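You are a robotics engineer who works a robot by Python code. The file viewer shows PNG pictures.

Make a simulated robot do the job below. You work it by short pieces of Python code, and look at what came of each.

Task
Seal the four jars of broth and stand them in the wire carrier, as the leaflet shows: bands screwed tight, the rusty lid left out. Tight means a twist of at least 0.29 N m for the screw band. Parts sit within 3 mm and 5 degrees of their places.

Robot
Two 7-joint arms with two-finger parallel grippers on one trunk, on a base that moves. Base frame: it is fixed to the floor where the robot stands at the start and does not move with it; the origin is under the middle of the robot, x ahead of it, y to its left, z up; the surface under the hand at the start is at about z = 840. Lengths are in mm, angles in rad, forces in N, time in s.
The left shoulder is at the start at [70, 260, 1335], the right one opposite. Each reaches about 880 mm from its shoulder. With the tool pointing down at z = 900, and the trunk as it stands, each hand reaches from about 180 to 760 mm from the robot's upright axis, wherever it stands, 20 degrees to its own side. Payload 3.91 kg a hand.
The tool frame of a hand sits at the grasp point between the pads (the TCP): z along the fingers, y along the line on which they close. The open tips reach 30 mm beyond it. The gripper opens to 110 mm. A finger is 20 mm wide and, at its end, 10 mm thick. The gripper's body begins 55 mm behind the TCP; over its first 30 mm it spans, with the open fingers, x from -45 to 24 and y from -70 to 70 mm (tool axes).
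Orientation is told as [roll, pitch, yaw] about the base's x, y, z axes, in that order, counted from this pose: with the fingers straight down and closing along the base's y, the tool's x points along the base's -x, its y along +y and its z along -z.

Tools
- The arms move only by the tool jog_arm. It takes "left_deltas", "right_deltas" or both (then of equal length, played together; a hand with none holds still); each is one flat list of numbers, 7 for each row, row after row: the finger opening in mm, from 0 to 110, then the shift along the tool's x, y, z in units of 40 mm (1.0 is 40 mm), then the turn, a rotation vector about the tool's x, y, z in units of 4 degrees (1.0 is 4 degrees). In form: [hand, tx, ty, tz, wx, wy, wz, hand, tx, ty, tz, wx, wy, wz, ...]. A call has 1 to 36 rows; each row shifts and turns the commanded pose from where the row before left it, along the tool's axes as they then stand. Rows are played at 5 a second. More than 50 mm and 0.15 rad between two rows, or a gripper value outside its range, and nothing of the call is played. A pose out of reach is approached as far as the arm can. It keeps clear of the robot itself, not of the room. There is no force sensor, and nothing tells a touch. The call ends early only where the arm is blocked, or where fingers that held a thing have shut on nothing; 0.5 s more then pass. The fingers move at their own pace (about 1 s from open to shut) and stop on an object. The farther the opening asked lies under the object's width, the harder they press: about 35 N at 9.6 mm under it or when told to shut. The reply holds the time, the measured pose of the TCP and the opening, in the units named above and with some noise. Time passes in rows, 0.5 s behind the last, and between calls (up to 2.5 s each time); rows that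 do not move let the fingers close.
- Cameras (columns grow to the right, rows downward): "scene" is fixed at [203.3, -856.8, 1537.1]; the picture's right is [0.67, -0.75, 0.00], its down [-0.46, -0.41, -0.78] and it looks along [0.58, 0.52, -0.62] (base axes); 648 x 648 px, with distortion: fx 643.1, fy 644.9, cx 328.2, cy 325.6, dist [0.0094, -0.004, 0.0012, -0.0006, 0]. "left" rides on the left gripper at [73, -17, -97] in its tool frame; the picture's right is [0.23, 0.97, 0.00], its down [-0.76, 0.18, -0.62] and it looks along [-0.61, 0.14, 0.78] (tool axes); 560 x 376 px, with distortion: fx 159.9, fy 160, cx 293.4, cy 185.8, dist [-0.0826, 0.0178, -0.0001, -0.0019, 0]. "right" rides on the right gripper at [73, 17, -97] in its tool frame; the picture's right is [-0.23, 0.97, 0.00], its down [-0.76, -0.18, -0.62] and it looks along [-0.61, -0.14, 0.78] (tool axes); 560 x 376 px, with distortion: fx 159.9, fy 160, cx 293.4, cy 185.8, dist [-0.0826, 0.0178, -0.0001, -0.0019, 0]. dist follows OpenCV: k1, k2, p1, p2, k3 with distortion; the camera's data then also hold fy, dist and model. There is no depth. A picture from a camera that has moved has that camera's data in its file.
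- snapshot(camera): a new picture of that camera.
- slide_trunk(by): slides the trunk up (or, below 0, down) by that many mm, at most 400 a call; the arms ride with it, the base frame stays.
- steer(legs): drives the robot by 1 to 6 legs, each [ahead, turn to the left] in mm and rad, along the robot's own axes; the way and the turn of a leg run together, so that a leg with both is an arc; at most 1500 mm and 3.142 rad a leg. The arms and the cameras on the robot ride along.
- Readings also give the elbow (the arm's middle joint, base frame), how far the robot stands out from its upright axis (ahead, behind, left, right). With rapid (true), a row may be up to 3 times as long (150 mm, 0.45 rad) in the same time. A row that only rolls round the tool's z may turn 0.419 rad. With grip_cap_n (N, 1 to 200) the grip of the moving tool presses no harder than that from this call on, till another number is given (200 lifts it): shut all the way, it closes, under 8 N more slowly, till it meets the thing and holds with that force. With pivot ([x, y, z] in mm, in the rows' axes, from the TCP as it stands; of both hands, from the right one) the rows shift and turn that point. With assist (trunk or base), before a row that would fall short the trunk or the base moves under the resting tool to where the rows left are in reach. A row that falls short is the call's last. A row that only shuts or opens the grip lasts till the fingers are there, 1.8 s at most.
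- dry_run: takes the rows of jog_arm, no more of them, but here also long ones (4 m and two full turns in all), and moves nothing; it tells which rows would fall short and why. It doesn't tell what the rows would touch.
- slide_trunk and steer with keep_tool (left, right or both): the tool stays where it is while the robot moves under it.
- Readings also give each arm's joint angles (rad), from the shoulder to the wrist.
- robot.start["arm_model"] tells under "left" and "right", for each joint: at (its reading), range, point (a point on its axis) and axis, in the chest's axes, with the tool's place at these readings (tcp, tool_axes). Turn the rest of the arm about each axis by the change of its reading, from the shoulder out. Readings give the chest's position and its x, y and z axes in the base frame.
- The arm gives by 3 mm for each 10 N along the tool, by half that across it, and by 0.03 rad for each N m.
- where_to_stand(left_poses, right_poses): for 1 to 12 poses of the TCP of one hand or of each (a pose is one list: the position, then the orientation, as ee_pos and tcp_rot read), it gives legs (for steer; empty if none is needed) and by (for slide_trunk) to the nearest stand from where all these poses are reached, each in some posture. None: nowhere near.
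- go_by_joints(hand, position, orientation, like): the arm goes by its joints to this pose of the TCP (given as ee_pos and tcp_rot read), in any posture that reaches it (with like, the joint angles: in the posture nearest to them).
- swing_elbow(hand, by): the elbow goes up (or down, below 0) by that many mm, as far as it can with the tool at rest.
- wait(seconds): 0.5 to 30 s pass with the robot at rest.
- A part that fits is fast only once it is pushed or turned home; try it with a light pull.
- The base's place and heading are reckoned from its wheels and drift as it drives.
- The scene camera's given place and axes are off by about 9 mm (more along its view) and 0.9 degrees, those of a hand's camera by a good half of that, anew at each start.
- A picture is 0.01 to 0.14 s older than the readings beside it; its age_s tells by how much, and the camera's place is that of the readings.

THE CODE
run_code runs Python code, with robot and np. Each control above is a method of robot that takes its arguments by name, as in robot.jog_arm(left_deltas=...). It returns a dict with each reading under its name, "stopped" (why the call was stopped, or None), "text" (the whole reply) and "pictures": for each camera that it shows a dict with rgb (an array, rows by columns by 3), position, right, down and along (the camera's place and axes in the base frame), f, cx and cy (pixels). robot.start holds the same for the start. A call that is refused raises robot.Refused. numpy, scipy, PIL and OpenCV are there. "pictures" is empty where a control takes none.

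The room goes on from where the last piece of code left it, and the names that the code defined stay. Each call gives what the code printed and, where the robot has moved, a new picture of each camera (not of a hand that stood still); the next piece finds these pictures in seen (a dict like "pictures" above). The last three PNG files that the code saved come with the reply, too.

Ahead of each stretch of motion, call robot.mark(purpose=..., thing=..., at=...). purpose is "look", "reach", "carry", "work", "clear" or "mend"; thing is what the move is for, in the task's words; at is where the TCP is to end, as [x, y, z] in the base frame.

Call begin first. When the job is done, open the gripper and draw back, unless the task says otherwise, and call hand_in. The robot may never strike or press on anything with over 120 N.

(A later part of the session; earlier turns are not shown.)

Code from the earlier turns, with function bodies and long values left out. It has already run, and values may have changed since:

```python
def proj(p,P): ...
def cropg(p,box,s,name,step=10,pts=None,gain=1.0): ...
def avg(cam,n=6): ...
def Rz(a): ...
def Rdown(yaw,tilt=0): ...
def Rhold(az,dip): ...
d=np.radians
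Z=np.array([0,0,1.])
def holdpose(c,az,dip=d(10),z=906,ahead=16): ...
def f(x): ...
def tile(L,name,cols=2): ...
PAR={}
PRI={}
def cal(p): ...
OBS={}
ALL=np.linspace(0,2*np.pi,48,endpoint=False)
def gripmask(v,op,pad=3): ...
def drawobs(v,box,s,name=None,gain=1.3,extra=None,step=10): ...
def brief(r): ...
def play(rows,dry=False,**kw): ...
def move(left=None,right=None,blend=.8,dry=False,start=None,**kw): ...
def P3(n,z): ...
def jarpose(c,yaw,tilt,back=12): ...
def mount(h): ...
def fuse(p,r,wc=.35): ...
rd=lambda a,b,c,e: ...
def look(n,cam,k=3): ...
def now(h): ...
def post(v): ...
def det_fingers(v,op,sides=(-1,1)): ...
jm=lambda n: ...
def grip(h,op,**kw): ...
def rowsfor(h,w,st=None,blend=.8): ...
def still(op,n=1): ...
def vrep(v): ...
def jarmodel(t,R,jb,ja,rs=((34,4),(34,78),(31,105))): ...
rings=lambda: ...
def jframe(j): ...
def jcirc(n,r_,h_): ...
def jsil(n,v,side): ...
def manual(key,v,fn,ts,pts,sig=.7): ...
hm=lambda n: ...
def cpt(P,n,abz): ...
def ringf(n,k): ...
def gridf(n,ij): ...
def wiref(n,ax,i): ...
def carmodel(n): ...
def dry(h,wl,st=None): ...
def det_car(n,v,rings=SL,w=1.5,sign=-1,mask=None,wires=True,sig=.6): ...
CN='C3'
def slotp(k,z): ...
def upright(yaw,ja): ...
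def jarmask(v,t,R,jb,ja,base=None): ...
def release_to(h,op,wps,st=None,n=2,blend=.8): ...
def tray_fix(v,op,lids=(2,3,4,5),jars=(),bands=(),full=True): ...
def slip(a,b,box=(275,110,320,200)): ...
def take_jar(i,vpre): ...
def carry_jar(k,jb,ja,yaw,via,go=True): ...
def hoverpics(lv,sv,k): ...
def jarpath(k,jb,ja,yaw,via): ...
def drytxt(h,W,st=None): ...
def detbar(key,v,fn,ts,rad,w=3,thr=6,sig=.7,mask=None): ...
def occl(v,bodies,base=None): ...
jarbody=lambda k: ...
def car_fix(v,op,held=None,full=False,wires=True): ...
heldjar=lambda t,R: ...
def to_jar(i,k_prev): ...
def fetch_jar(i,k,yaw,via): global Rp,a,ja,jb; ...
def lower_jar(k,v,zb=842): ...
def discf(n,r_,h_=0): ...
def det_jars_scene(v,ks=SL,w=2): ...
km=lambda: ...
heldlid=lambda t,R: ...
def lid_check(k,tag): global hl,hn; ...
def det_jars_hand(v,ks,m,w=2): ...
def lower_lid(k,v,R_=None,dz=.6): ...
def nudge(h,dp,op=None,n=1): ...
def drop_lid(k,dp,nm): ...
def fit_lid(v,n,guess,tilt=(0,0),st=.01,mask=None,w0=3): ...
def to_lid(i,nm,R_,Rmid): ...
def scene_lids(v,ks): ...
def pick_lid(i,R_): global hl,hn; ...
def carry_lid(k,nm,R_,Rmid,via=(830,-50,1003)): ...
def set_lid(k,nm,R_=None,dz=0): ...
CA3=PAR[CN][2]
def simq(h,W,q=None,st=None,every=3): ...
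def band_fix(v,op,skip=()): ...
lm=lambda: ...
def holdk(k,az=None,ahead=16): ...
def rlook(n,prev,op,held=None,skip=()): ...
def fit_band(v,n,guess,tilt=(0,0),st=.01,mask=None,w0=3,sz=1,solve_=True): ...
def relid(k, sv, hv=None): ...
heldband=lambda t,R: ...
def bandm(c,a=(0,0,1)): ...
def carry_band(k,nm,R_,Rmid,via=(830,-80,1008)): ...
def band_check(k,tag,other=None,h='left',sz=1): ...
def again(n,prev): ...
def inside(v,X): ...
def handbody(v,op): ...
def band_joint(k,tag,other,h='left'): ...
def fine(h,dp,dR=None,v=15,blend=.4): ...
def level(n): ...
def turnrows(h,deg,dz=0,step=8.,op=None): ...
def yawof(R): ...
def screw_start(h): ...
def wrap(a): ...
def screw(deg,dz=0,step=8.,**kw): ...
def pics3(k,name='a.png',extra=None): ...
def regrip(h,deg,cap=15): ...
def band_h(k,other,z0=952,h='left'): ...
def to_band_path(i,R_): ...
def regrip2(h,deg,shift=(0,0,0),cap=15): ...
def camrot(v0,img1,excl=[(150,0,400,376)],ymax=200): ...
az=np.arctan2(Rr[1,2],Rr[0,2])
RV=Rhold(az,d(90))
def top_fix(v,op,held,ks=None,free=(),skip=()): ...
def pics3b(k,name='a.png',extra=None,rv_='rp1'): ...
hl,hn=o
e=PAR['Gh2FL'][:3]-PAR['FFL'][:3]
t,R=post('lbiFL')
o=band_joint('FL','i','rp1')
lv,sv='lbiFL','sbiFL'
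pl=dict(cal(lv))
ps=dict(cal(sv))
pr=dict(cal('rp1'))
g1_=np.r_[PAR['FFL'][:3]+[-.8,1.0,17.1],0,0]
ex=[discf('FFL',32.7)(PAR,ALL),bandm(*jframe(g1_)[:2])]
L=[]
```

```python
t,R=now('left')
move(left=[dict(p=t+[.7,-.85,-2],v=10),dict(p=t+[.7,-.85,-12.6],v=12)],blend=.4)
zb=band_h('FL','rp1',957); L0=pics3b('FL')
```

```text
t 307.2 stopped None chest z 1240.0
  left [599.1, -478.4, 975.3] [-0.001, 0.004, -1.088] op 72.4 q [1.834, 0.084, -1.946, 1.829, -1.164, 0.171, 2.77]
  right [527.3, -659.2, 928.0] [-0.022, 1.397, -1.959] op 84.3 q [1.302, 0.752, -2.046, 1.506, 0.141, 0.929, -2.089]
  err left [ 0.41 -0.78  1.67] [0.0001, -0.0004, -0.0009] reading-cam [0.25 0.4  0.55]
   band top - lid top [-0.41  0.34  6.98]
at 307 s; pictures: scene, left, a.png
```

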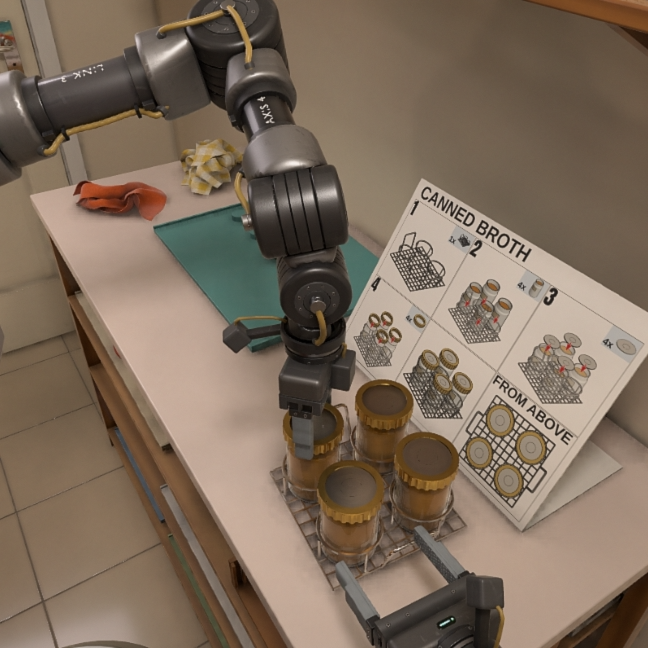

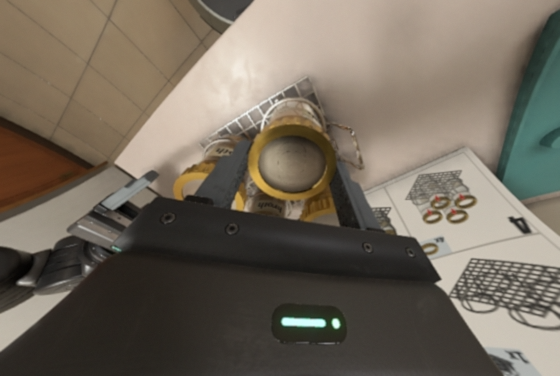

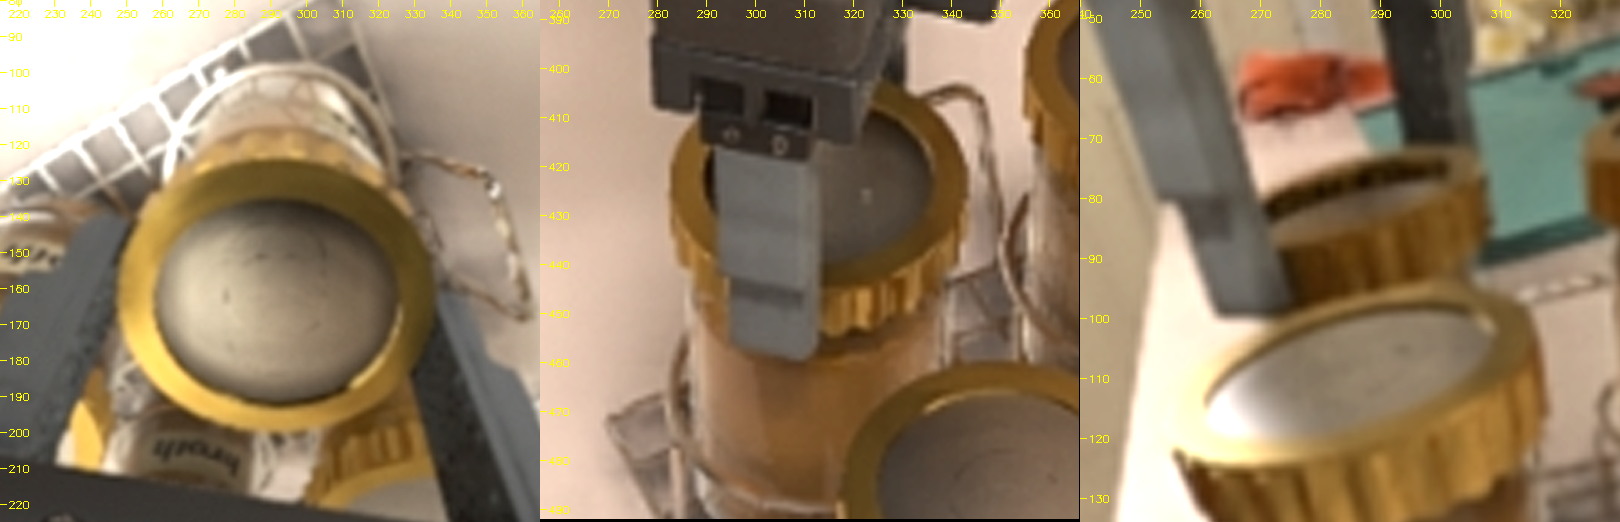

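```python
t,R=now('left')
q=simq('left',[dict(R=Rz(-d(65*i))@R,w=1.) for i in range(1,5)],every=9); R1=Rz(-d(260))@R
for k in('FL','BL'):
    p,Rh=holdk(k); azl=CA3-d(90); back=-np.array([np.cos(azl),np.sin(azl),0])
    W=[dict(p=t+Z*32,v=110,op=84),dict(p=slotp(k,990)+back*95,R=Rhold(azl,d(45))),dict(p=p-Rh[:,2]*75+Z*6,R=Rh),dict(p=p)]
    print(k); simq('left',W,q,(t,R1))
```

```text
0 [ 1.83  0.08 -1.94  1.82 -1.17  0.17  2.76] 0.0 elbow [ 745.  -81. 1327.] j5 [ 695. -294. 1242.] j6 [ 707. -299. 1166.]
9 [ 1.91  0.05 -2.06  1.84 -1.03  0.21  1.23] 0.0 elbow [ 735.  -91. 1352.] j5 [ 692. -292. 1242.] j6 [ 706. -299. 1166.]
18 [ 1.97  0.02 -2.15  1.86 -0.92  0.23 -0.52] 0.0 elbow [ 726.  -98. 1371.] j5 [ 690. -290. 1241.] j6 [ 706. -298. 1166.]
FL
0 [ 1.97  0.02 -2.16  1.86 -0.91  0.24 -1.7 ] 0.0 elbow [ 725.  -98. 1373.] j5 [ 691. -289. 1242.] j6 [ 706. -298. 1167.]
3 [ 1.99  0.12 -2.09  1.91 -0.93  0.24 -1.67] 0.0 elbow [ 732.  -61. 1381.] j5 [ 697. -263. 1268.] j6 [ 712. -277. 1193.]
6 [ 1.88  0.47 -2.02  2.09 -0.78  0.06 -1.62] 0.0 elbow [ 755.   64. 1334.] j5 [ 730. -151. 1246.] j6 [ 727. -181. 1175.]
9 [ 1.69  0.81 -1.96  2.2  -0.55 -0.05 -1.71] 0.0 elbow [ 731.  185. 1262.] j5 [ 739.  -38. 1191.] j6 [ 728.  -89. 1133.]
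12 [ 1.34  0.98 -1.9   2.12 -0.15  0.07 -2.03] 0.0 elbow [ 692.  241. 1177.] j5 [ 731.   30. 1083.] j6 [ 729.  -38. 1046.]
15 [ 1.06  0.87 -1.84  1.93  0.16  0.26 -2.18] 0.0 elbow [ 685.  215. 1103.] j5 [718.  16. 984.] j6 [728. -57. 959.]
18 [ 1.02  0.76 -1.81  1.87  0.17  0.21 -2.19] 0.0 elbow [ 695.  181. 1081.] j5 [718. -22. 968.] j6 [724. -96. 946.]
BL
0 [ 1.97  0.02 -2.16  1.86 -0.91  0.24 -1.7 ] 0.0 elbow [ 725.  -98. 1373.] j5 [ 691. -289. 1242.] j6 [ 706. -298. 1167.]
3 [ 1.99  0.12 -2.1   1.89 -0.93  0.25 -1.7 ] 0.0 elbow [ 733.  -61. 1380.] j5 [ 705. -264. 1268.] j6 [ 720. -278. 1193.]
6 [ 1.87  0.46 -2.04  1.92 -0.77  0.17 -1.75] 0.0 elbow [ 756.   63. 1331.] j5 [ 770. -155. 1245.] j6 [ 776. -186. 1175.]
9 [ 1.69  0.75 -1.96  1.87 -0.55  0.19 -1.83] 0.0 elbow [ 740.  164. 1265.] j5 [ 809.  -48. 1193.] j6 [ 818.  -97. 1133.]
12 [ 1.39  0.87 -1.86  1.77 -0.19  0.33 -1.99] 0.0 elbow [ 716.  207. 1184.] j5 [ 812.   16. 1089.] j6 [ 829.  -47. 1046.]
15 [ 1.12  0.77 -1.77  1.59  0.11  0.49 -2.06] 0.0 elbow [ 708.  179. 1107.] j5 [801.   1. 988.] j6 [828. -66. 959.]
18 [ 1.09  0.67 -1.75  1.54  0.11  0.45 -2.07] 0.0 elbow [ 715.  147. 1090.] j5 [800. -38. 974.] j6 [ 824. -106.  946.]
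at 307 s; pictures: none, as the robot has not moved
```

```python
robot.mark(purpose='work',thing='screw band',at=(now('left')[0]-Z*4).tolist())
screw_start('left')
lag=screw(272,3.9); zb1=band_h('FL','rp1',952.3)
pics3b('FL',extra=L0)
```

```text
t 314.5 stopped None deg 272 fed 3.9 sunk 3.90 lag 0.0114 xy [-0.25  0.75] op 72.4 j7 -1.871 | holder op 84.3 pos [527.3, -659.3, 928.0] az 1.2069
   band top - lid top [-0.07  0.25  2.91]
at 315 s; pictures: scene, left, a.png
```

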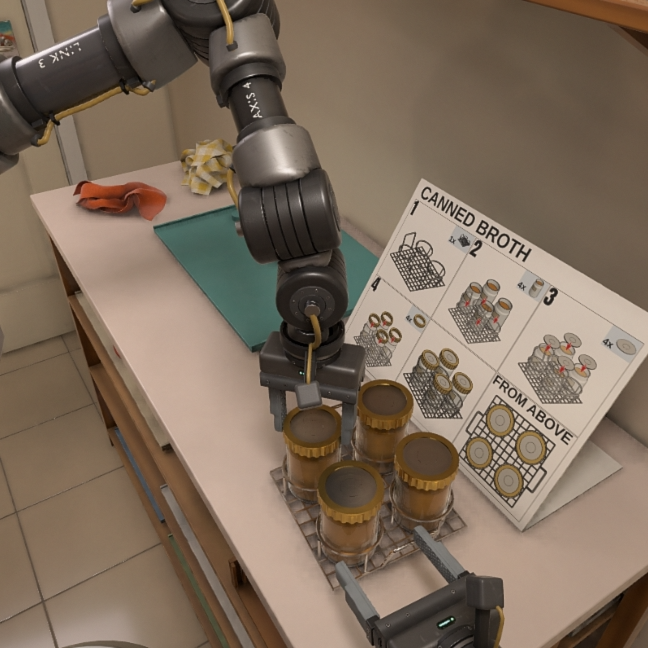

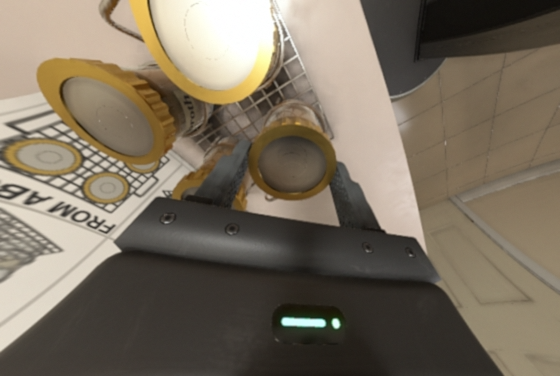

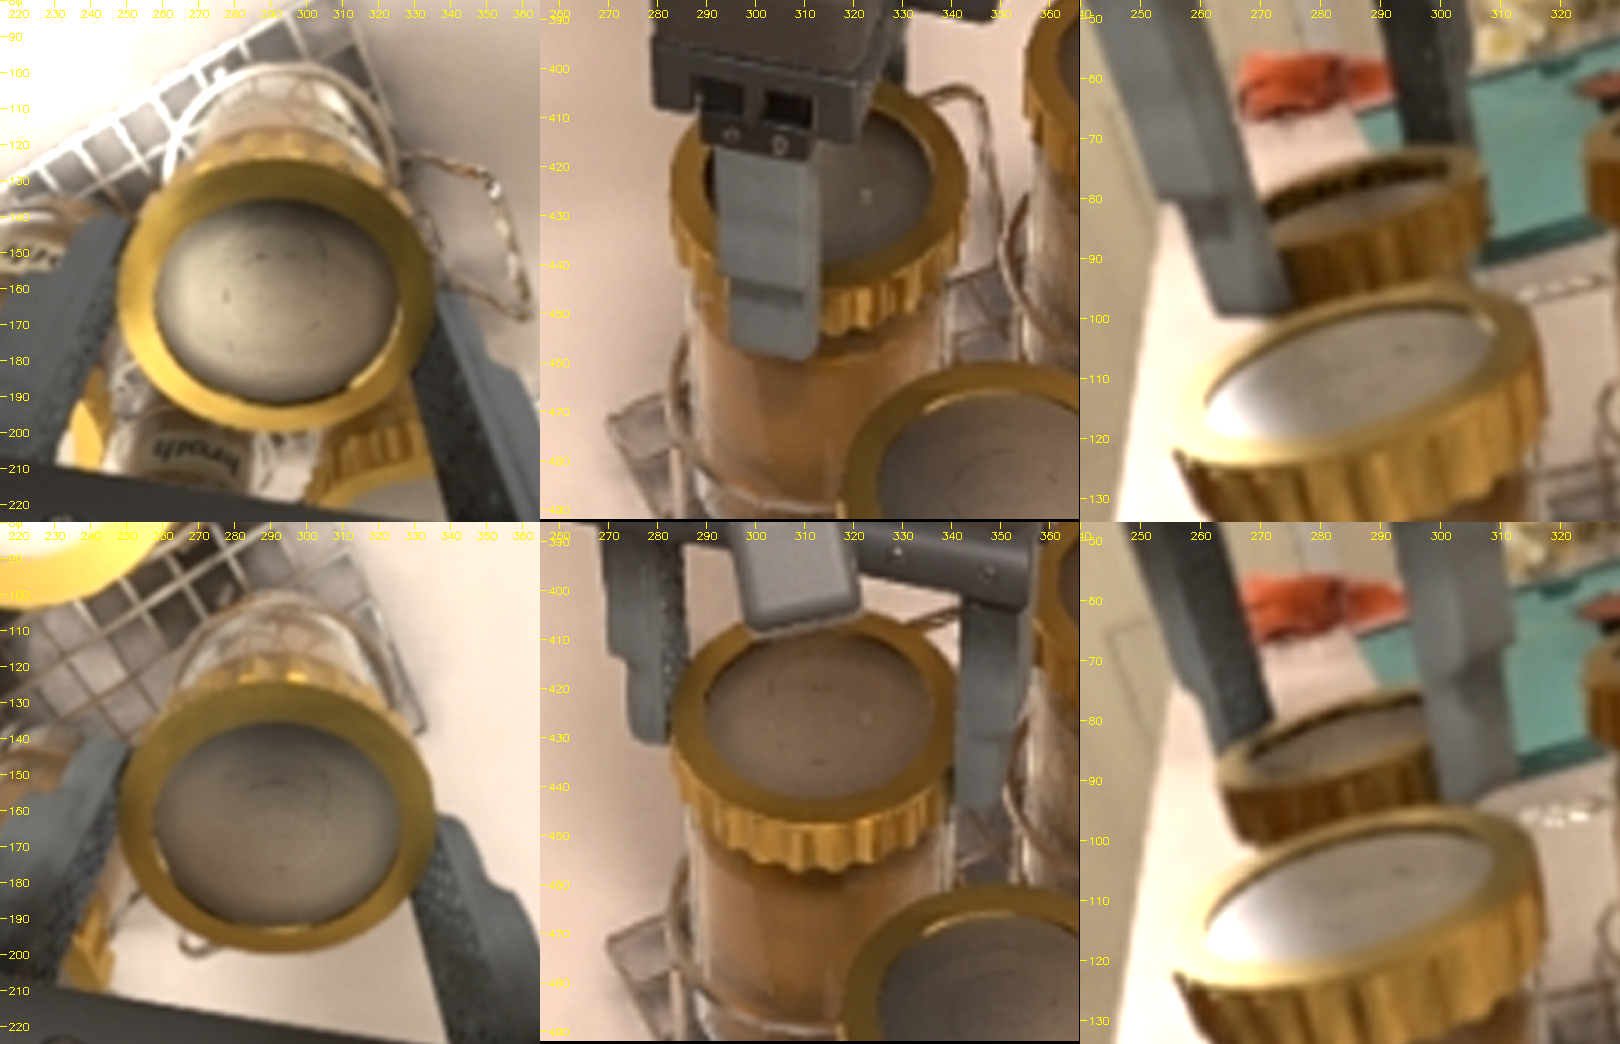

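```python
robot.mark(purpose='clear',thing='screw band',at=(now('left')[0]+Z*30).tolist())
play({'left':still(86,2)})
k='FL'; t,R=now('left'); p,Rh=holdk(k)
Wl=[dict(p=t+Z*36,v=100,op=86),dict(p=slotp(k,992)+back*95,R=Rhold(azl,d(45))),dict(p=p-Rh[:,2]*72+Z*3,R=Rh)]
tr_,Rr=now('right'); dr=np.array([np.cos(az),np.sin(az),0])
Wr=[dict(p=slotp('FR',1015)-dr*110,R=Rhold(az,d(55)),w=.5),dict(p=slotp(k,1012)+[0,3,0]-dr*10,R=RV,op=90,v=150),dict(p=slotp(k,1000)+[0,3,0],v=60)]
x=move(left=Wl,right=Wr,dry=True)
assert 'every row' in x['text']
robot.mark(purpose='reach',thing='jar of broth',at=p.tolist())
move(left=Wl,right=Wr)
look('sH1','scene'); c,a_=fit_band('sH1','Q_FL',P3('FFL',952),st=.003,sz=.3,mask=None); print('FL',c-slotp('FL',0),a_)
look('lH1','left'); top_fix('lH1',86,None)
tile([drawobs('lH1',(170,50,390,220),4,None,gain=1.2,extra=[lm()]),drawobs('sH1',(260,370,430,540),4,None)],'a.png')
```

```text
t 315.3 stopped None chest z 1239.8
  left [597.4, -478.5, 969.4] [0.0, 0.0, 0.449] op 86.7 q [2.002, -0.016, -2.232, 1.864, -0.824, 0.241, -1.88]
  right [527.6, -659.4, 928.0] [-0.027, 1.397, -1.96] op 84.3 q [1.302, 0.752, -2.046, 1.508, 0.141, 0.929, -2.089]
20 rows
every row is in reach
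t 319.6 stopped None chest z 1239.1
  left [629.6, -397.4, 927.8] [0.027, 1.396, 1.234] op 86.7 q [1.201, 0.911, -2.075, 1.939, 0.318, 0.316, -2.147]
  right [600.0, -475.1, 999.4] [0.003, -0.002, -1.948] op 90.1 q [2.0, -0.192, -2.089, 1.649, -0.941, 0.375, -1.475]
  err left [-0.26 -0.38 -0.58] [0.0026, 0.0038, -0.0005] reading-cam [ 0.04  0.15 -0.36]
  err right [ 0.78  0.35 -0.39] [-0.0031, -0.001, -0.0059] reading-cam [-0.29  0.54  0.21]
{'Q_FL@sH1': 0.22, 'Q_FLi@sH1': 0.33, 'Q_FLj@sH1': 0.62}
FL [  0.71  -1.54 952.05] [-0. -0.  1.]
lH1 [0.5177, -1.4244, -0.0778, -0.0011, -0.0034, -0.0006] post-read [ 0.79 -1.88 -0.25] post-raw [ 0.73 -0.78  0.04]
{'ringFL@lH1': 0.32, 'Q_BR@lH1': 1.01, 'Q_BRi@lH1': 0.4, 'Q_FR@lH1': 1.06, 'Q_FRi@lH1': 0.6, 'Q_BL@lH1': 0.46, 'Q_BLi@lH1': 0.63, 'Q_FL@lH1': 0.89, 'Q_FLi@lH1': 0.95}
at 320 s; pictures: scene, right, left, a.png
```

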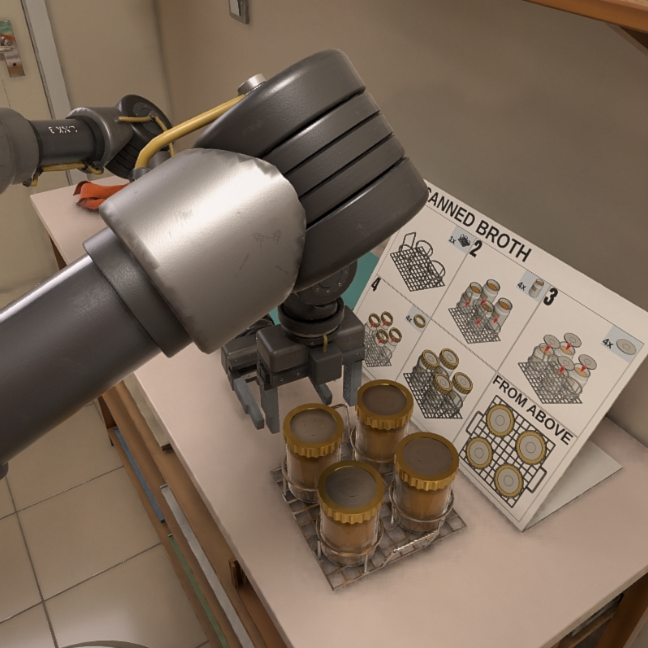

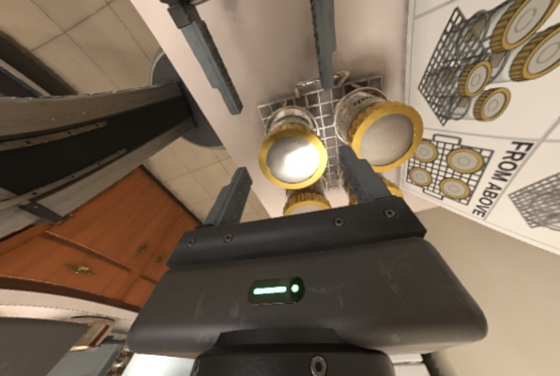

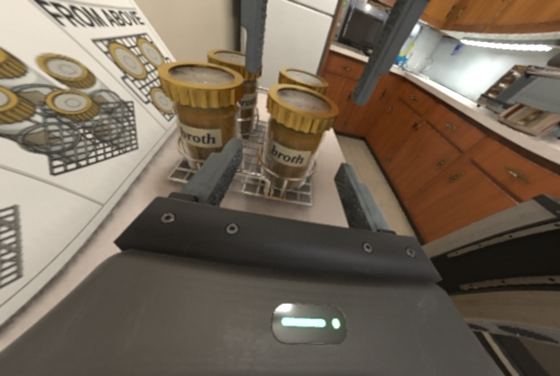

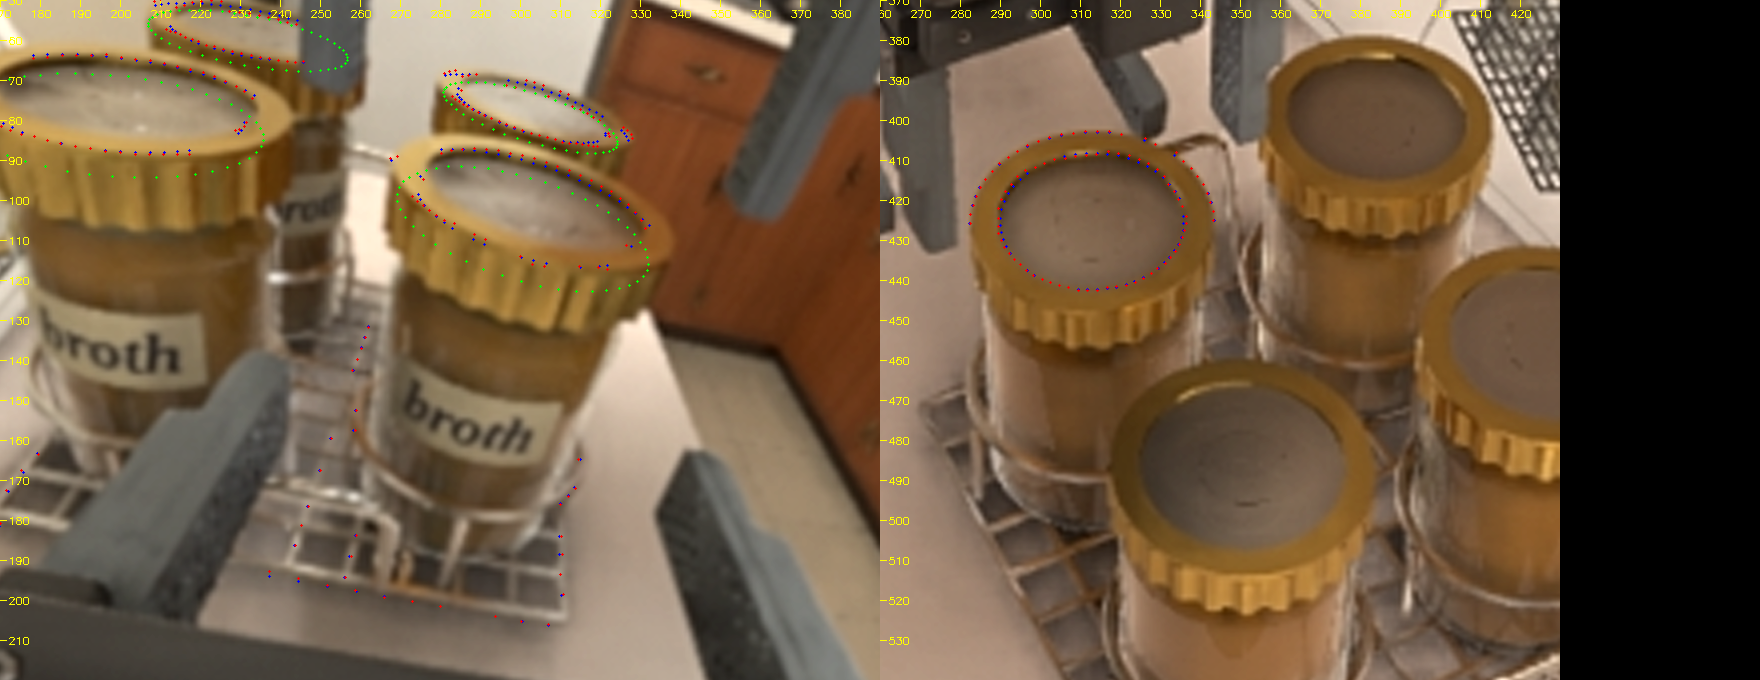

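```python
look('rV1','right'); PAR['v_rV1'][:3]=[.5,-3,-1]; PRI['v_rV1'][0][:3]=[.5,-3,-1]; PRI['v_rV1'][1][:]=[3,3,3,.004,.004,.004]
top_fix('rV1',90,None); top_fix('rV1',90,None)
t,R=post('rV1'); print('band in right hand',R.T@(PAR['Q_FL'][:3]-t), R[:,2].round(4).tolist())
t,R=post('lH1'); print('jar in left hand',R.T@(P3('Q_FL',910)-t))
tile([drawobs('rV1',(220,60,440,230),5,None,gain=1.2,extra=[carmodel(CN)])],'a.png',1)
```

```text
rV1 [3.5957, -0.5131, -0.5292, -0.0018, 0.001, -0.0048] post-read [ 2.78 -0.01 -0.15] post-raw [ 3.91 -1.35 -0.76]
{'ringFL@rV1': 0.52, 'ringFR@rV1': 0.26, 'ringBL@rV1': 0.53, 'ringBR@rV1': 0.43, 'Q_FRi@rV1': 0.62, 'Q_BL@rV1': 0.41, 'Q_BLi@rV1': 0.35, 'Q_FL@rV1': 0.66, 'Q_FLi@rV1': 0.57}
rV1 [3.5895, -0.518, -0.5092, -0.0017, 0.001, -0.0048] post-read [ 2.77 -0.01 -0.14] post-raw [ 3.91 -1.35 -0.75]
{'ringFL@rV1': 0.5, 'ringFR@rV1': 0.25, 'ringBL@rV1': 0.53, 'ringBR@rV1': 0.42, 'Q_FRi@rV1': 0.61, 'Q_BL@rV1': 0.42, 'Q_BLi@rV1': 0.35, 'Q_FL@rV1': 0.67, 'Q_FLi@rV1': 0.56}
band in right hand [-5.09 -1.45 47.23] [-0.0, -0.0048, -1.0]
jar in left hand [-2.25  0.19 87.71]
at 320 s; pictures: a.png
```

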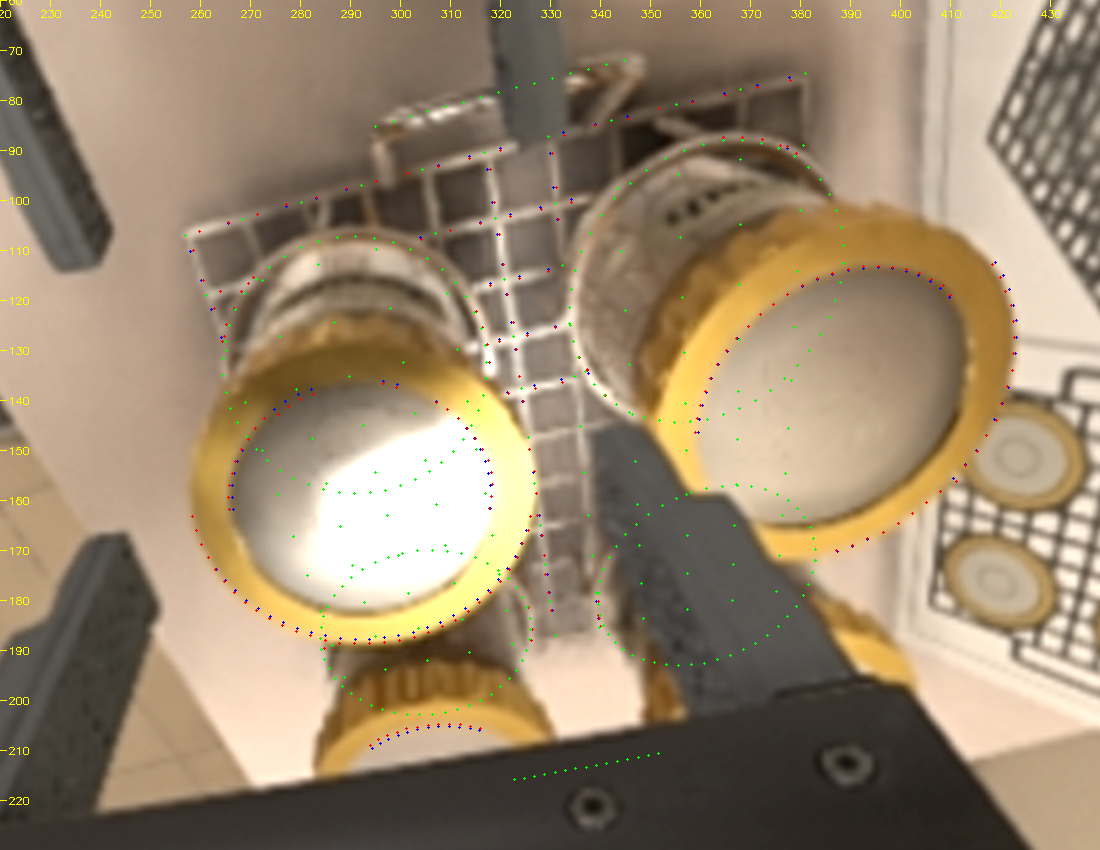

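```python
def close_in(k,lv,rv_,ctr=None):
    ctr=slotp(k,0) if ctr is None else ctr
    p,Rh=holdpose(ctr,azl,d(10),910,16); tl,Rl=post(lv); t0,R0_=now('left')
    jar=P3('Q_'+k,0); jar=jar+Rh[:,1]*((ctr-jar)@Rh[:,1]); jar[2]=PAR['Q_'+k][2]+19.3
    tq,Rq=post(rv_); t1,R1=now('right'); dp=jar-tq; Rn=Rdown(yawof(Rq))@Rq.T@R1
    move(left=[dict(p=t0+p-tl,R=Rh@Rl.T@R0_,v=65,op=84)],right=[dict(p=t1+dp*[1,1,.4],R=Rn,v=25),dict(p=t1+dp,v=30)],blend=.6)
    play({'left':still(0,4)},grip_cap_n=15); play({'left':still(0,1)},grip_cap_n=200)
close_in('FL','lH1','rV1')
look('sH2','scene')
rlook('rV2','rV1',90,skip=('FL',))
o=fit_band('rV2','qFL2',PAR['Q_FL'][:3]+[-1,.4,0],st=.003,sz=.3,mask=gripmask('rV2',90)); print(PAR['qFL2'][:3]-slotp('FL',0))
rlook('lH2','lH1',68,skip=('FL',)); t,R=post('lH2'); print('jar in left',R.T@(P3('qFL2',910)-t))
tile([drawobs('rV2',(220,70,400,230),3.5,None,gain=1.2),drawobs('lH2',(200,70,380,230),3.5,None,gain=1.2),drawobs('sH2',(250,380,410,540),3.5,None)],'a.png',3)
```

```text
t 321.8 stopped None chest z 1238.4
  left [604.0, -461.6, 913.6] [0.03, 1.397, 1.235] op 83.3 q [1.162, 0.737, -2.046, 1.878, 0.34, 0.197, -2.126]
  right [594.7, -477.9, 971.4] [0.003, -0.002, -1.948] op 90.1 q [1.95, -0.19, -2.115, 1.662, -0.925, 0.314, -1.473]
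  err left [ 0.41 -0.06  0.3 ] [-0.0003, 0.001, -0.0022] reading-cam [ 0.34  0.14 -0.24]
  err right [-0.95  0.91 -0.42] [-0.005, -0.0006, -0.0008] reading-cam [-0.03  0.47 -0.11]
t 323.8 stopped None chest z 1238.4
  left [603.8, -462.1, 913.1] [0.032, 1.396, 1.237] op 66.8 q [1.161, 0.735, -2.044, 1.876, 0.342, 0.199, -2.126]
  right [594.5, -477.9, 971.6] [0.003, -0.002, -1.948] op 90.1 q [1.95, -0.188, -2.115, 1.663, -0.925, 0.314, -1.473]
t 324.3 stopped None chest z 1238.4
  left [603.8, -462.1, 913.1] [0.03, 1.397, 1.237] op 66.7 q [1.161, 0.735, -2.044, 1.876, 0.342, 0.199, -2.126]
  right [594.6, -477.9, 971.6] [0.003, -0.002, -1.948] op 90.1 q [1.95, -0.188, -2.115, 1.663, -0.925, 0.314, -1.473]
rV2 [3.4547, -1.2145, -0.3412, -0.0005, 0.0019, -0.0002] post-read [ 2.82 -1.05 -0.38] post-raw [ 4.04 -1.64  0.06]
{'ringFL@rV2': 0.66, 'ringFR@rV2': 0.83, 'ringBL@rV2': 0.49, 'ringBR@rV2': 0.26, 'Q_BL@rV2': 0.45, 'Q_BLi@rV2': 0.26}
{'qFL2@rV2': 0.26, 'qFL2i@rV2': 0.6, 'qFL2j@rV2': 1.1}
qFL2 in hand [-0.08  3.74 18.59] normal [-0.001, 0.002, -1.0]
[  2.04  -2.49 952.64]
lH2 [1.1878, -3.6173, 0.0205, 0.0024, 0.0045, -0.0026] post-read [ 1.33 -3.43 -0.25] post-raw [-0.68 -3.06  0.61]
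{'ringFL@lH2': 0.8, 'ringBR@lH2': 0.83, 'Q_BR@lH2': 0.84, 'Q_BRi@lH2': 0.71, 'Q_FR@lH2': 0.82, 'Q_FRi@lH2': 0.84, 'Q_BL@lH2': 0.74, 'Q_BLi@lH2': 0.68}
jar in left [-0.1  -1.4  15.74]
at 324 s; pictures: scene, right, left, a.png
```

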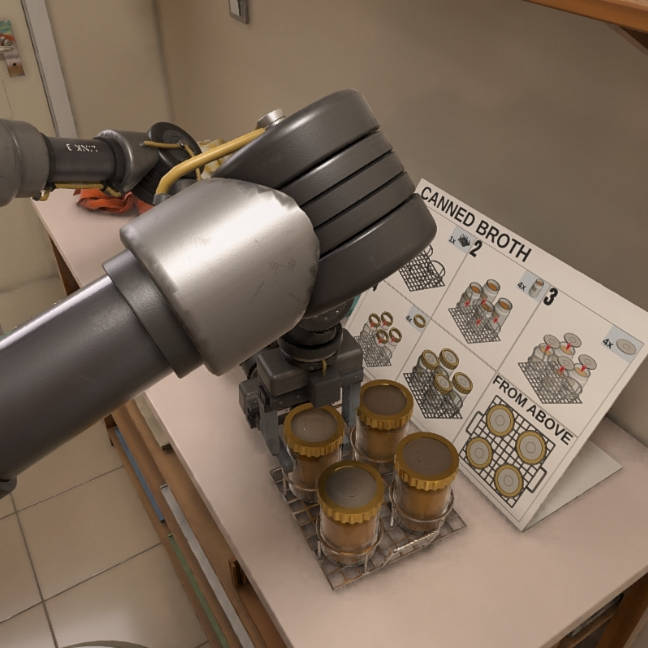

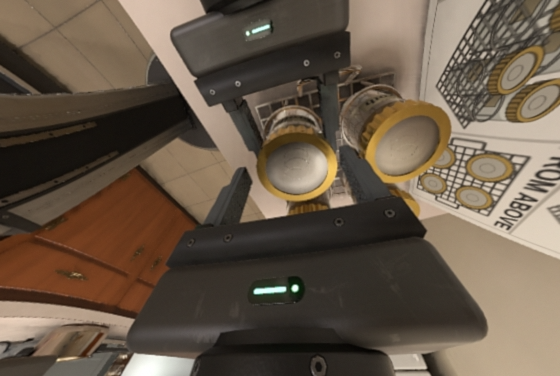

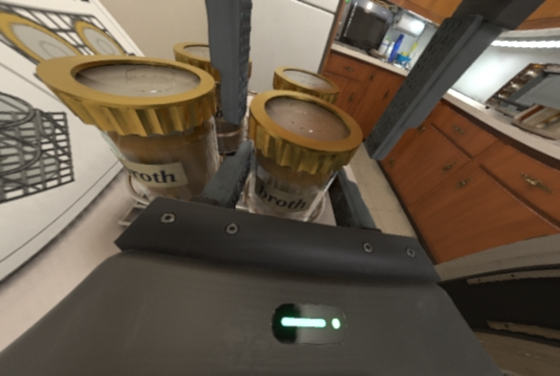

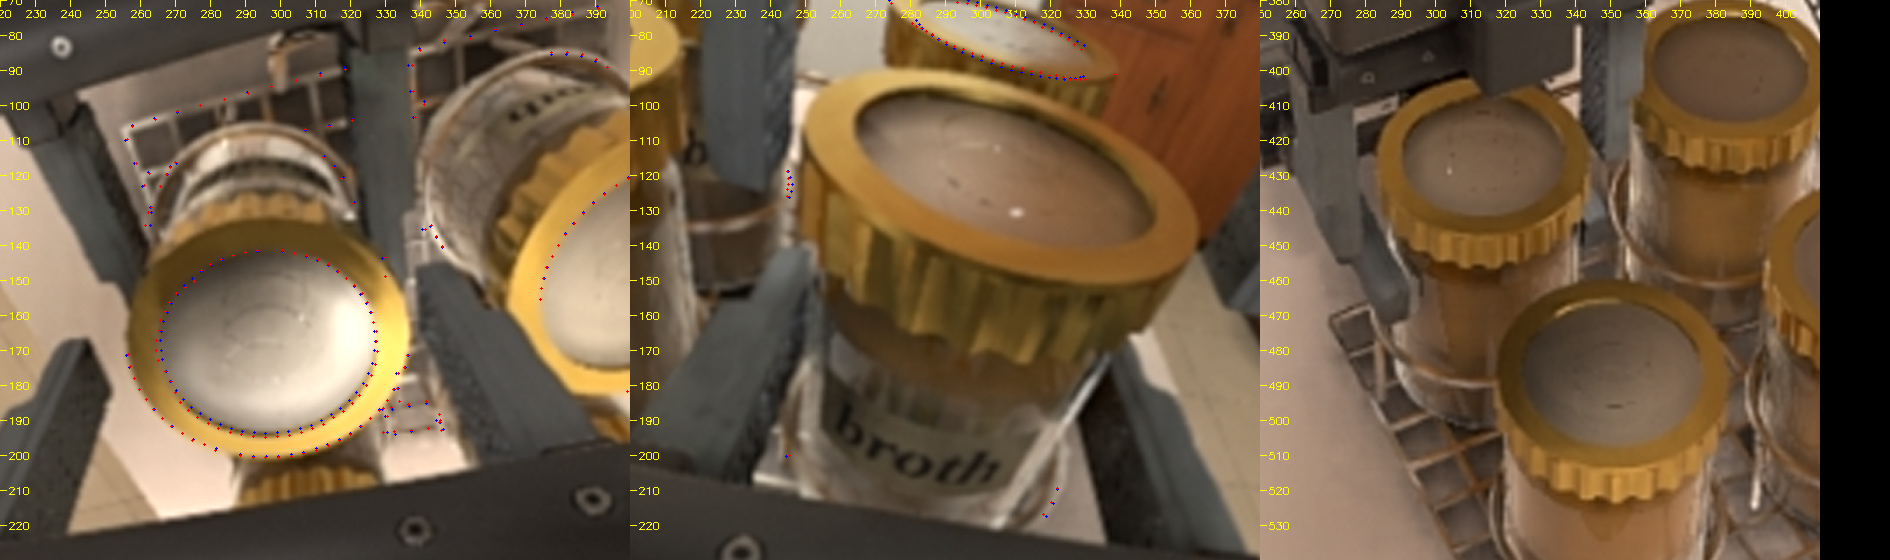

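```python
def hb2(h,v,op): return handbody(v,op)
m=occl('sH2',handbody('rV2',90))
c,a_=fit_band('sH2','qFLs',PAR['qFL2'][:3]*[1,1,0]+Z*952.1,st=.003,sz=.1,mask=m); print(c-slotp('FL',0))
c,a_=fit_band('sH1','qFLs1',PAR['Q_FL'][:3]*[1,1,0]+Z*952.1,st=.003,sz=.1); print(c-slotp('FL',0))
for k in('FR','BR','BL'):
    c,a_=fit_band('sH2','qq'+k,PAR['Q_'+k][:3],st=.003,sz=.1); print(k,c-slotp(k,0))
tile([drawobs('sH1',(260,390,360,510),7,None,extra=[carmodel(CN)]),drawobs('sH2',(260,390,360,510),7,None,extra=[carmodel(CN)])],'a.png',2)
```

```text
{'qFLs@sH2': 0.2, 'qFLsi@sH2': 0.3, 'qFLsj@sH2': 0.55}
[  1.82  -1.74 952.1 ]
{'qFLs1@sH1': 0.22, 'qFLs1i@sH1': 0.33, 'qFLs1j@sH1': 0.62}
[  0.66  -1.58 952.11]
{'qqFR@sH2': 0.31, 'qqFRi@sH2': 0.34, 'qqFRj@sH2': 0.8}
FR [ -0.66  -0.22 950.42]
{'qqBR@sH2': 0.27, 'qqBRi@sH2': 0.27, 'qqBRj@sH2': 0.67}
BR [ -1.63  -1.28 950.41]
{'qqBL@sH2': 0.28, 'qqBLi@sH2': 0.26, 'qqBLj@sH2': 0.55}
BL [ -0.42  -2.3  952.62]
at 324 s; pictures: a.png
```

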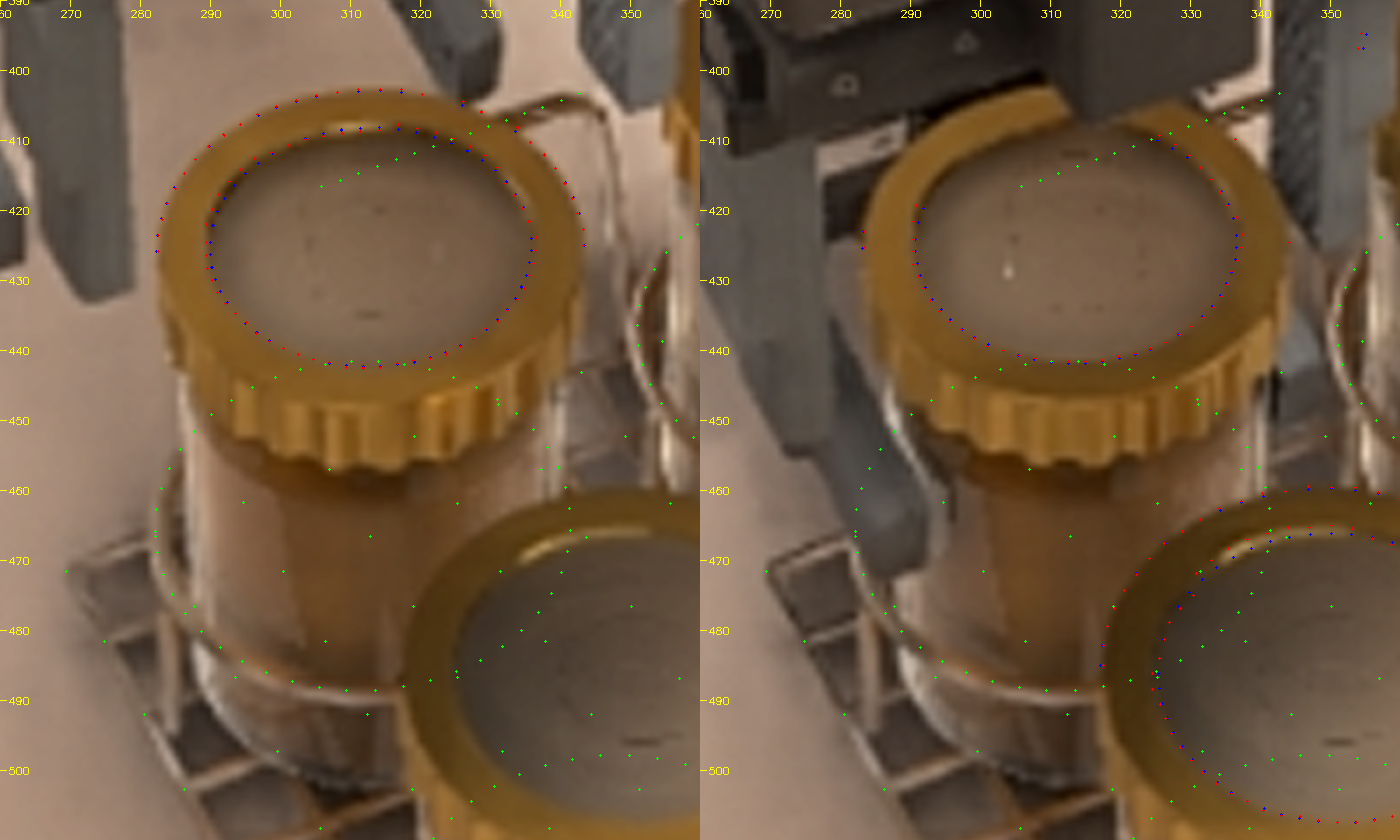

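```python
robot.mark(purpose='carry',thing='jar of broth',at=(now('left')[0]+[-2.1,1.5,0]).tolist())
tl,Rl=now('left'); tq,Rq=now('right')
move(left=[dict(p=tl+[-2.1,1.5,0],v=8)],right=[dict(p=tq+[1.5,.1,0],v=8)],blend=.4)
def chk(k,tag,prev,z):
    look('sH'+tag,'scene'); rlook('rV'+tag,prev,90,skip=(k,))
    o=fit_band('rV'+tag,'qr'+tag,slotp(k,z),st=.003,sz=.3,mask=gripmask('rV'+tag,90)); print('right cam: band-slot',PAR['qr'+tag][:3]-slotp(k,0))
    c,a_=fit_band('sH'+tag,'qs'+tag,P3('qr'+tag,z),st=.003,sz=.1,mask=occl('sH'+tag,handbody('rV'+tag,90))); print('scene: band-slot',c-slotp(k,0))
    e=proj(cal('sH'+tag),slotp(k,930))[0].astype(int)
    tile([drawobs('rV'+tag,(220,70,400,230),4,None,gain=1.2),drawobs('sH'+tag,(e[0]-60,e[1]-55,e[0]+60,e[1]+55),6,None,extra=[carmodel(CN)])],'a.png',2); return o
o=chk('FL','3','rV2',952.1)
```

```text
t 325.3 stopped None chest z 1238.4
  left [604.5, -459.2, 911.4] [0.028, 1.395, 1.234] op 67.0 q [1.159, 0.738, -2.046, 1.883, 0.342, 0.197, -2.131]
  right [596.4, -478.3, 971.2] [0.003, -0.002, -1.948] op 90.1 q [1.948, -0.192, -2.117, 1.656, -0.927, 0.318, -1.475]
  err left [ 1.22  0.85 -0.91] [0.0008, -0.0011, 0.0001] reading-cam [-0.64 -0.57 -0.85]
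  err right [ 0.42 -0.39  0.13] [-0.0, 0.0013, 0.0008] reading-cam [-0.18  0.4   0.38]
rV3 [2.751, -0.9704, -0.5513, 0.0015, 0.0016, -0.0004] post-read [ 2.25 -0.48 -0.2 ] post-raw [ 3.12 -1.39 -1.28]
{'ringFL@rV3': 0.31, 'ringBL@rV3': 0.55, 'Q_BL@rV3': 0.55, 'Q_BLi@rV3': 0.35, 'ringBR@rV3': 0.5, 'ringFR@rV3': 1.11}
{'qr3@rV3': 0.26, 'qr3i@rV3': 0.51, 'qr3j@rV3': 1.15}
qr3 in hand [ 0.41  0.61 18.24] normal [0.0, -0.0, -1.0]
right cam: band-slot [  0.53  -0.67 952.76]
{'qs3@sH3': 0.13, 'qs3i@sH3': 0.35, 'qs3j@sH3': 0.56}
scene: band-slot [  0.56   0.06 952.1 ]
at 325 s; pictures: scene, a.png
```

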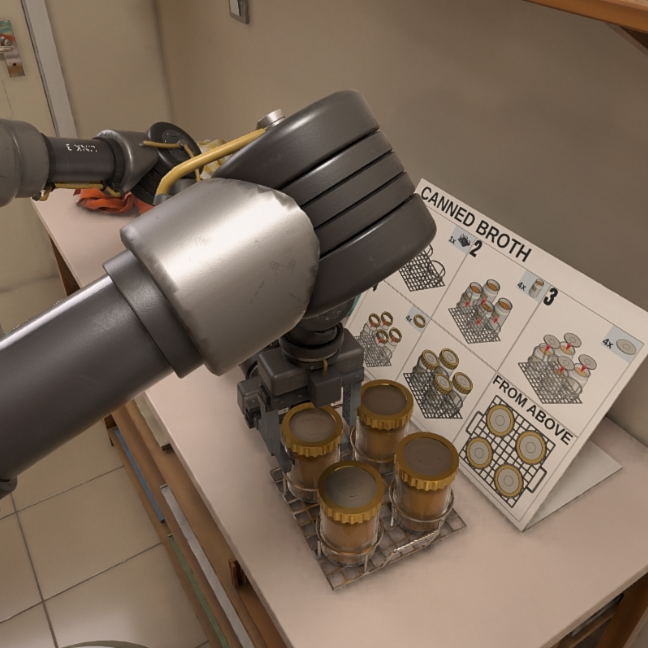

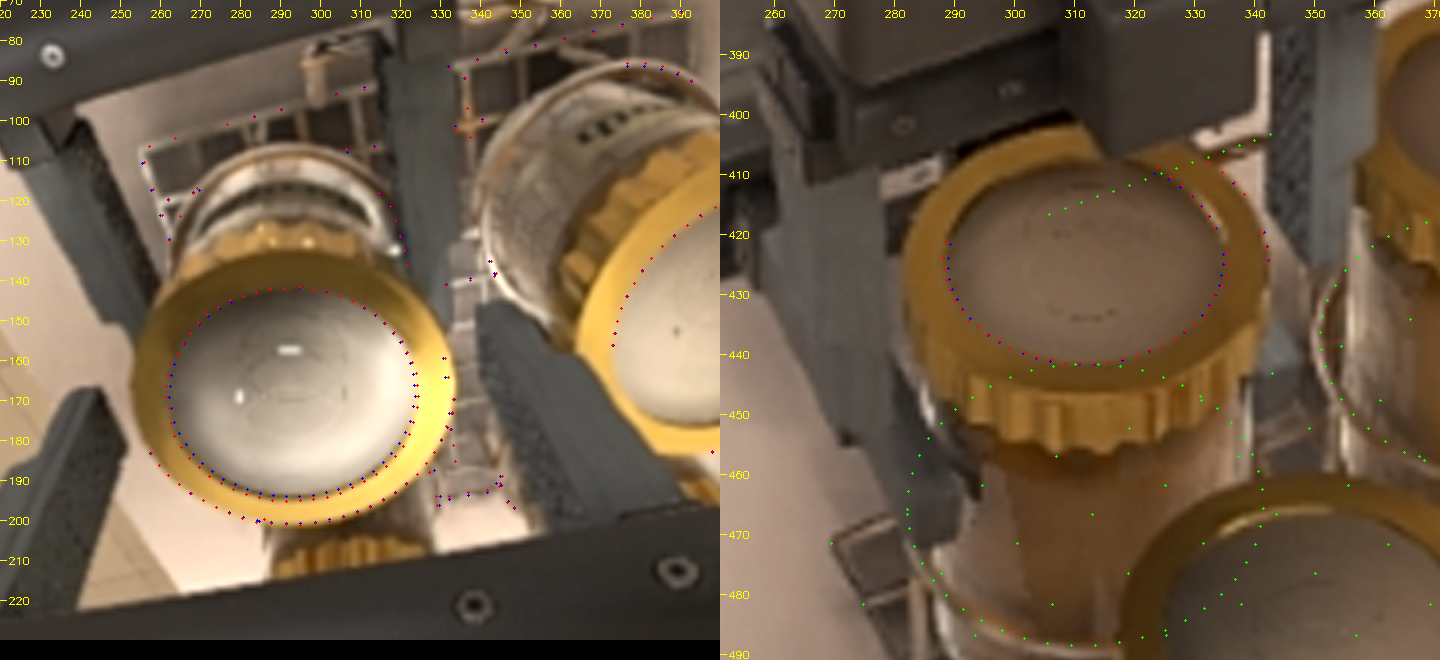

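```python
PAR['Q_FL'][:2]=(PAR['qr3'][:2]+PAR['qs3'][:2])/2; PAR['FFL'][:2]=PAR['Q_FL'][:2]
rlook('lH3','lH2',68)
robot.mark(purpose='work',thing='screw band',at=(now('right')[0]-Z*2).tolist())
play({'right':still(0,5)},grip_cap_n=28); screw_start('right')
give=lambda v:camrot(v,avg('left',3)['rgb'],excl=[(0,0,380,376)],ymax=230)
print(give('lH3')); L0=pics3('FL',None)
lag=screw(105,1.4); print(give('lH3')); band_h('FL','lH3',950.7,'right')
pics3('FL',extra=L0)
```

```text
lH3 [1.58, -5.0565, -0.2724, -0.0022, 0.0035, -0.0051] post-read [ 0.05 -5.71  0.52] post-raw [ 2.55 -3.76 -0.87]
{'Q_BR@lH3': 0.85, 'Q_BRi@lH3': 0.63, 'Q_FR@lH3': 0.94, 'Q_FRi@lH3': 0.55, 'Q_BL@lH3': 0.74, 'Q_BLi@lH3': 0.76, 'Q_FL@lH3': 0.58, 'Q_FLi@lH3': 0.73, 'ringBR@lH3': 0.98}
t 327.0 stopped None chest z 1238.4
  left [604.0, -458.9, 911.4] [0.032, 1.396, 1.235] op 67.0 q [1.159, 0.738, -2.046, 1.883, 0.342, 0.197, -2.131]
  right [596.6, -478.7, 971.4] [0.003, -0.002, -1.948] op 71.7 q [1.948, -0.192, -2.117, 1.655, -0.927, 0.319, -1.478]
([-0.0019, 0.0, -0.0017], 124)
t 330.5 stopped None deg 105 fed 1.4 sunk 1.86 lag -0.0030 xy [0.02 0.96] op 71.7 j7 0.244 | holder op 67.0 pos [603.6, -460.7, 912.8] az -1.9362
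([0.0028, 0.0009, 0.0007], 119)
   band top - lid top [-1.39 -0.3   0.42]
at 330 s; pictures: scene, right, a.png
```

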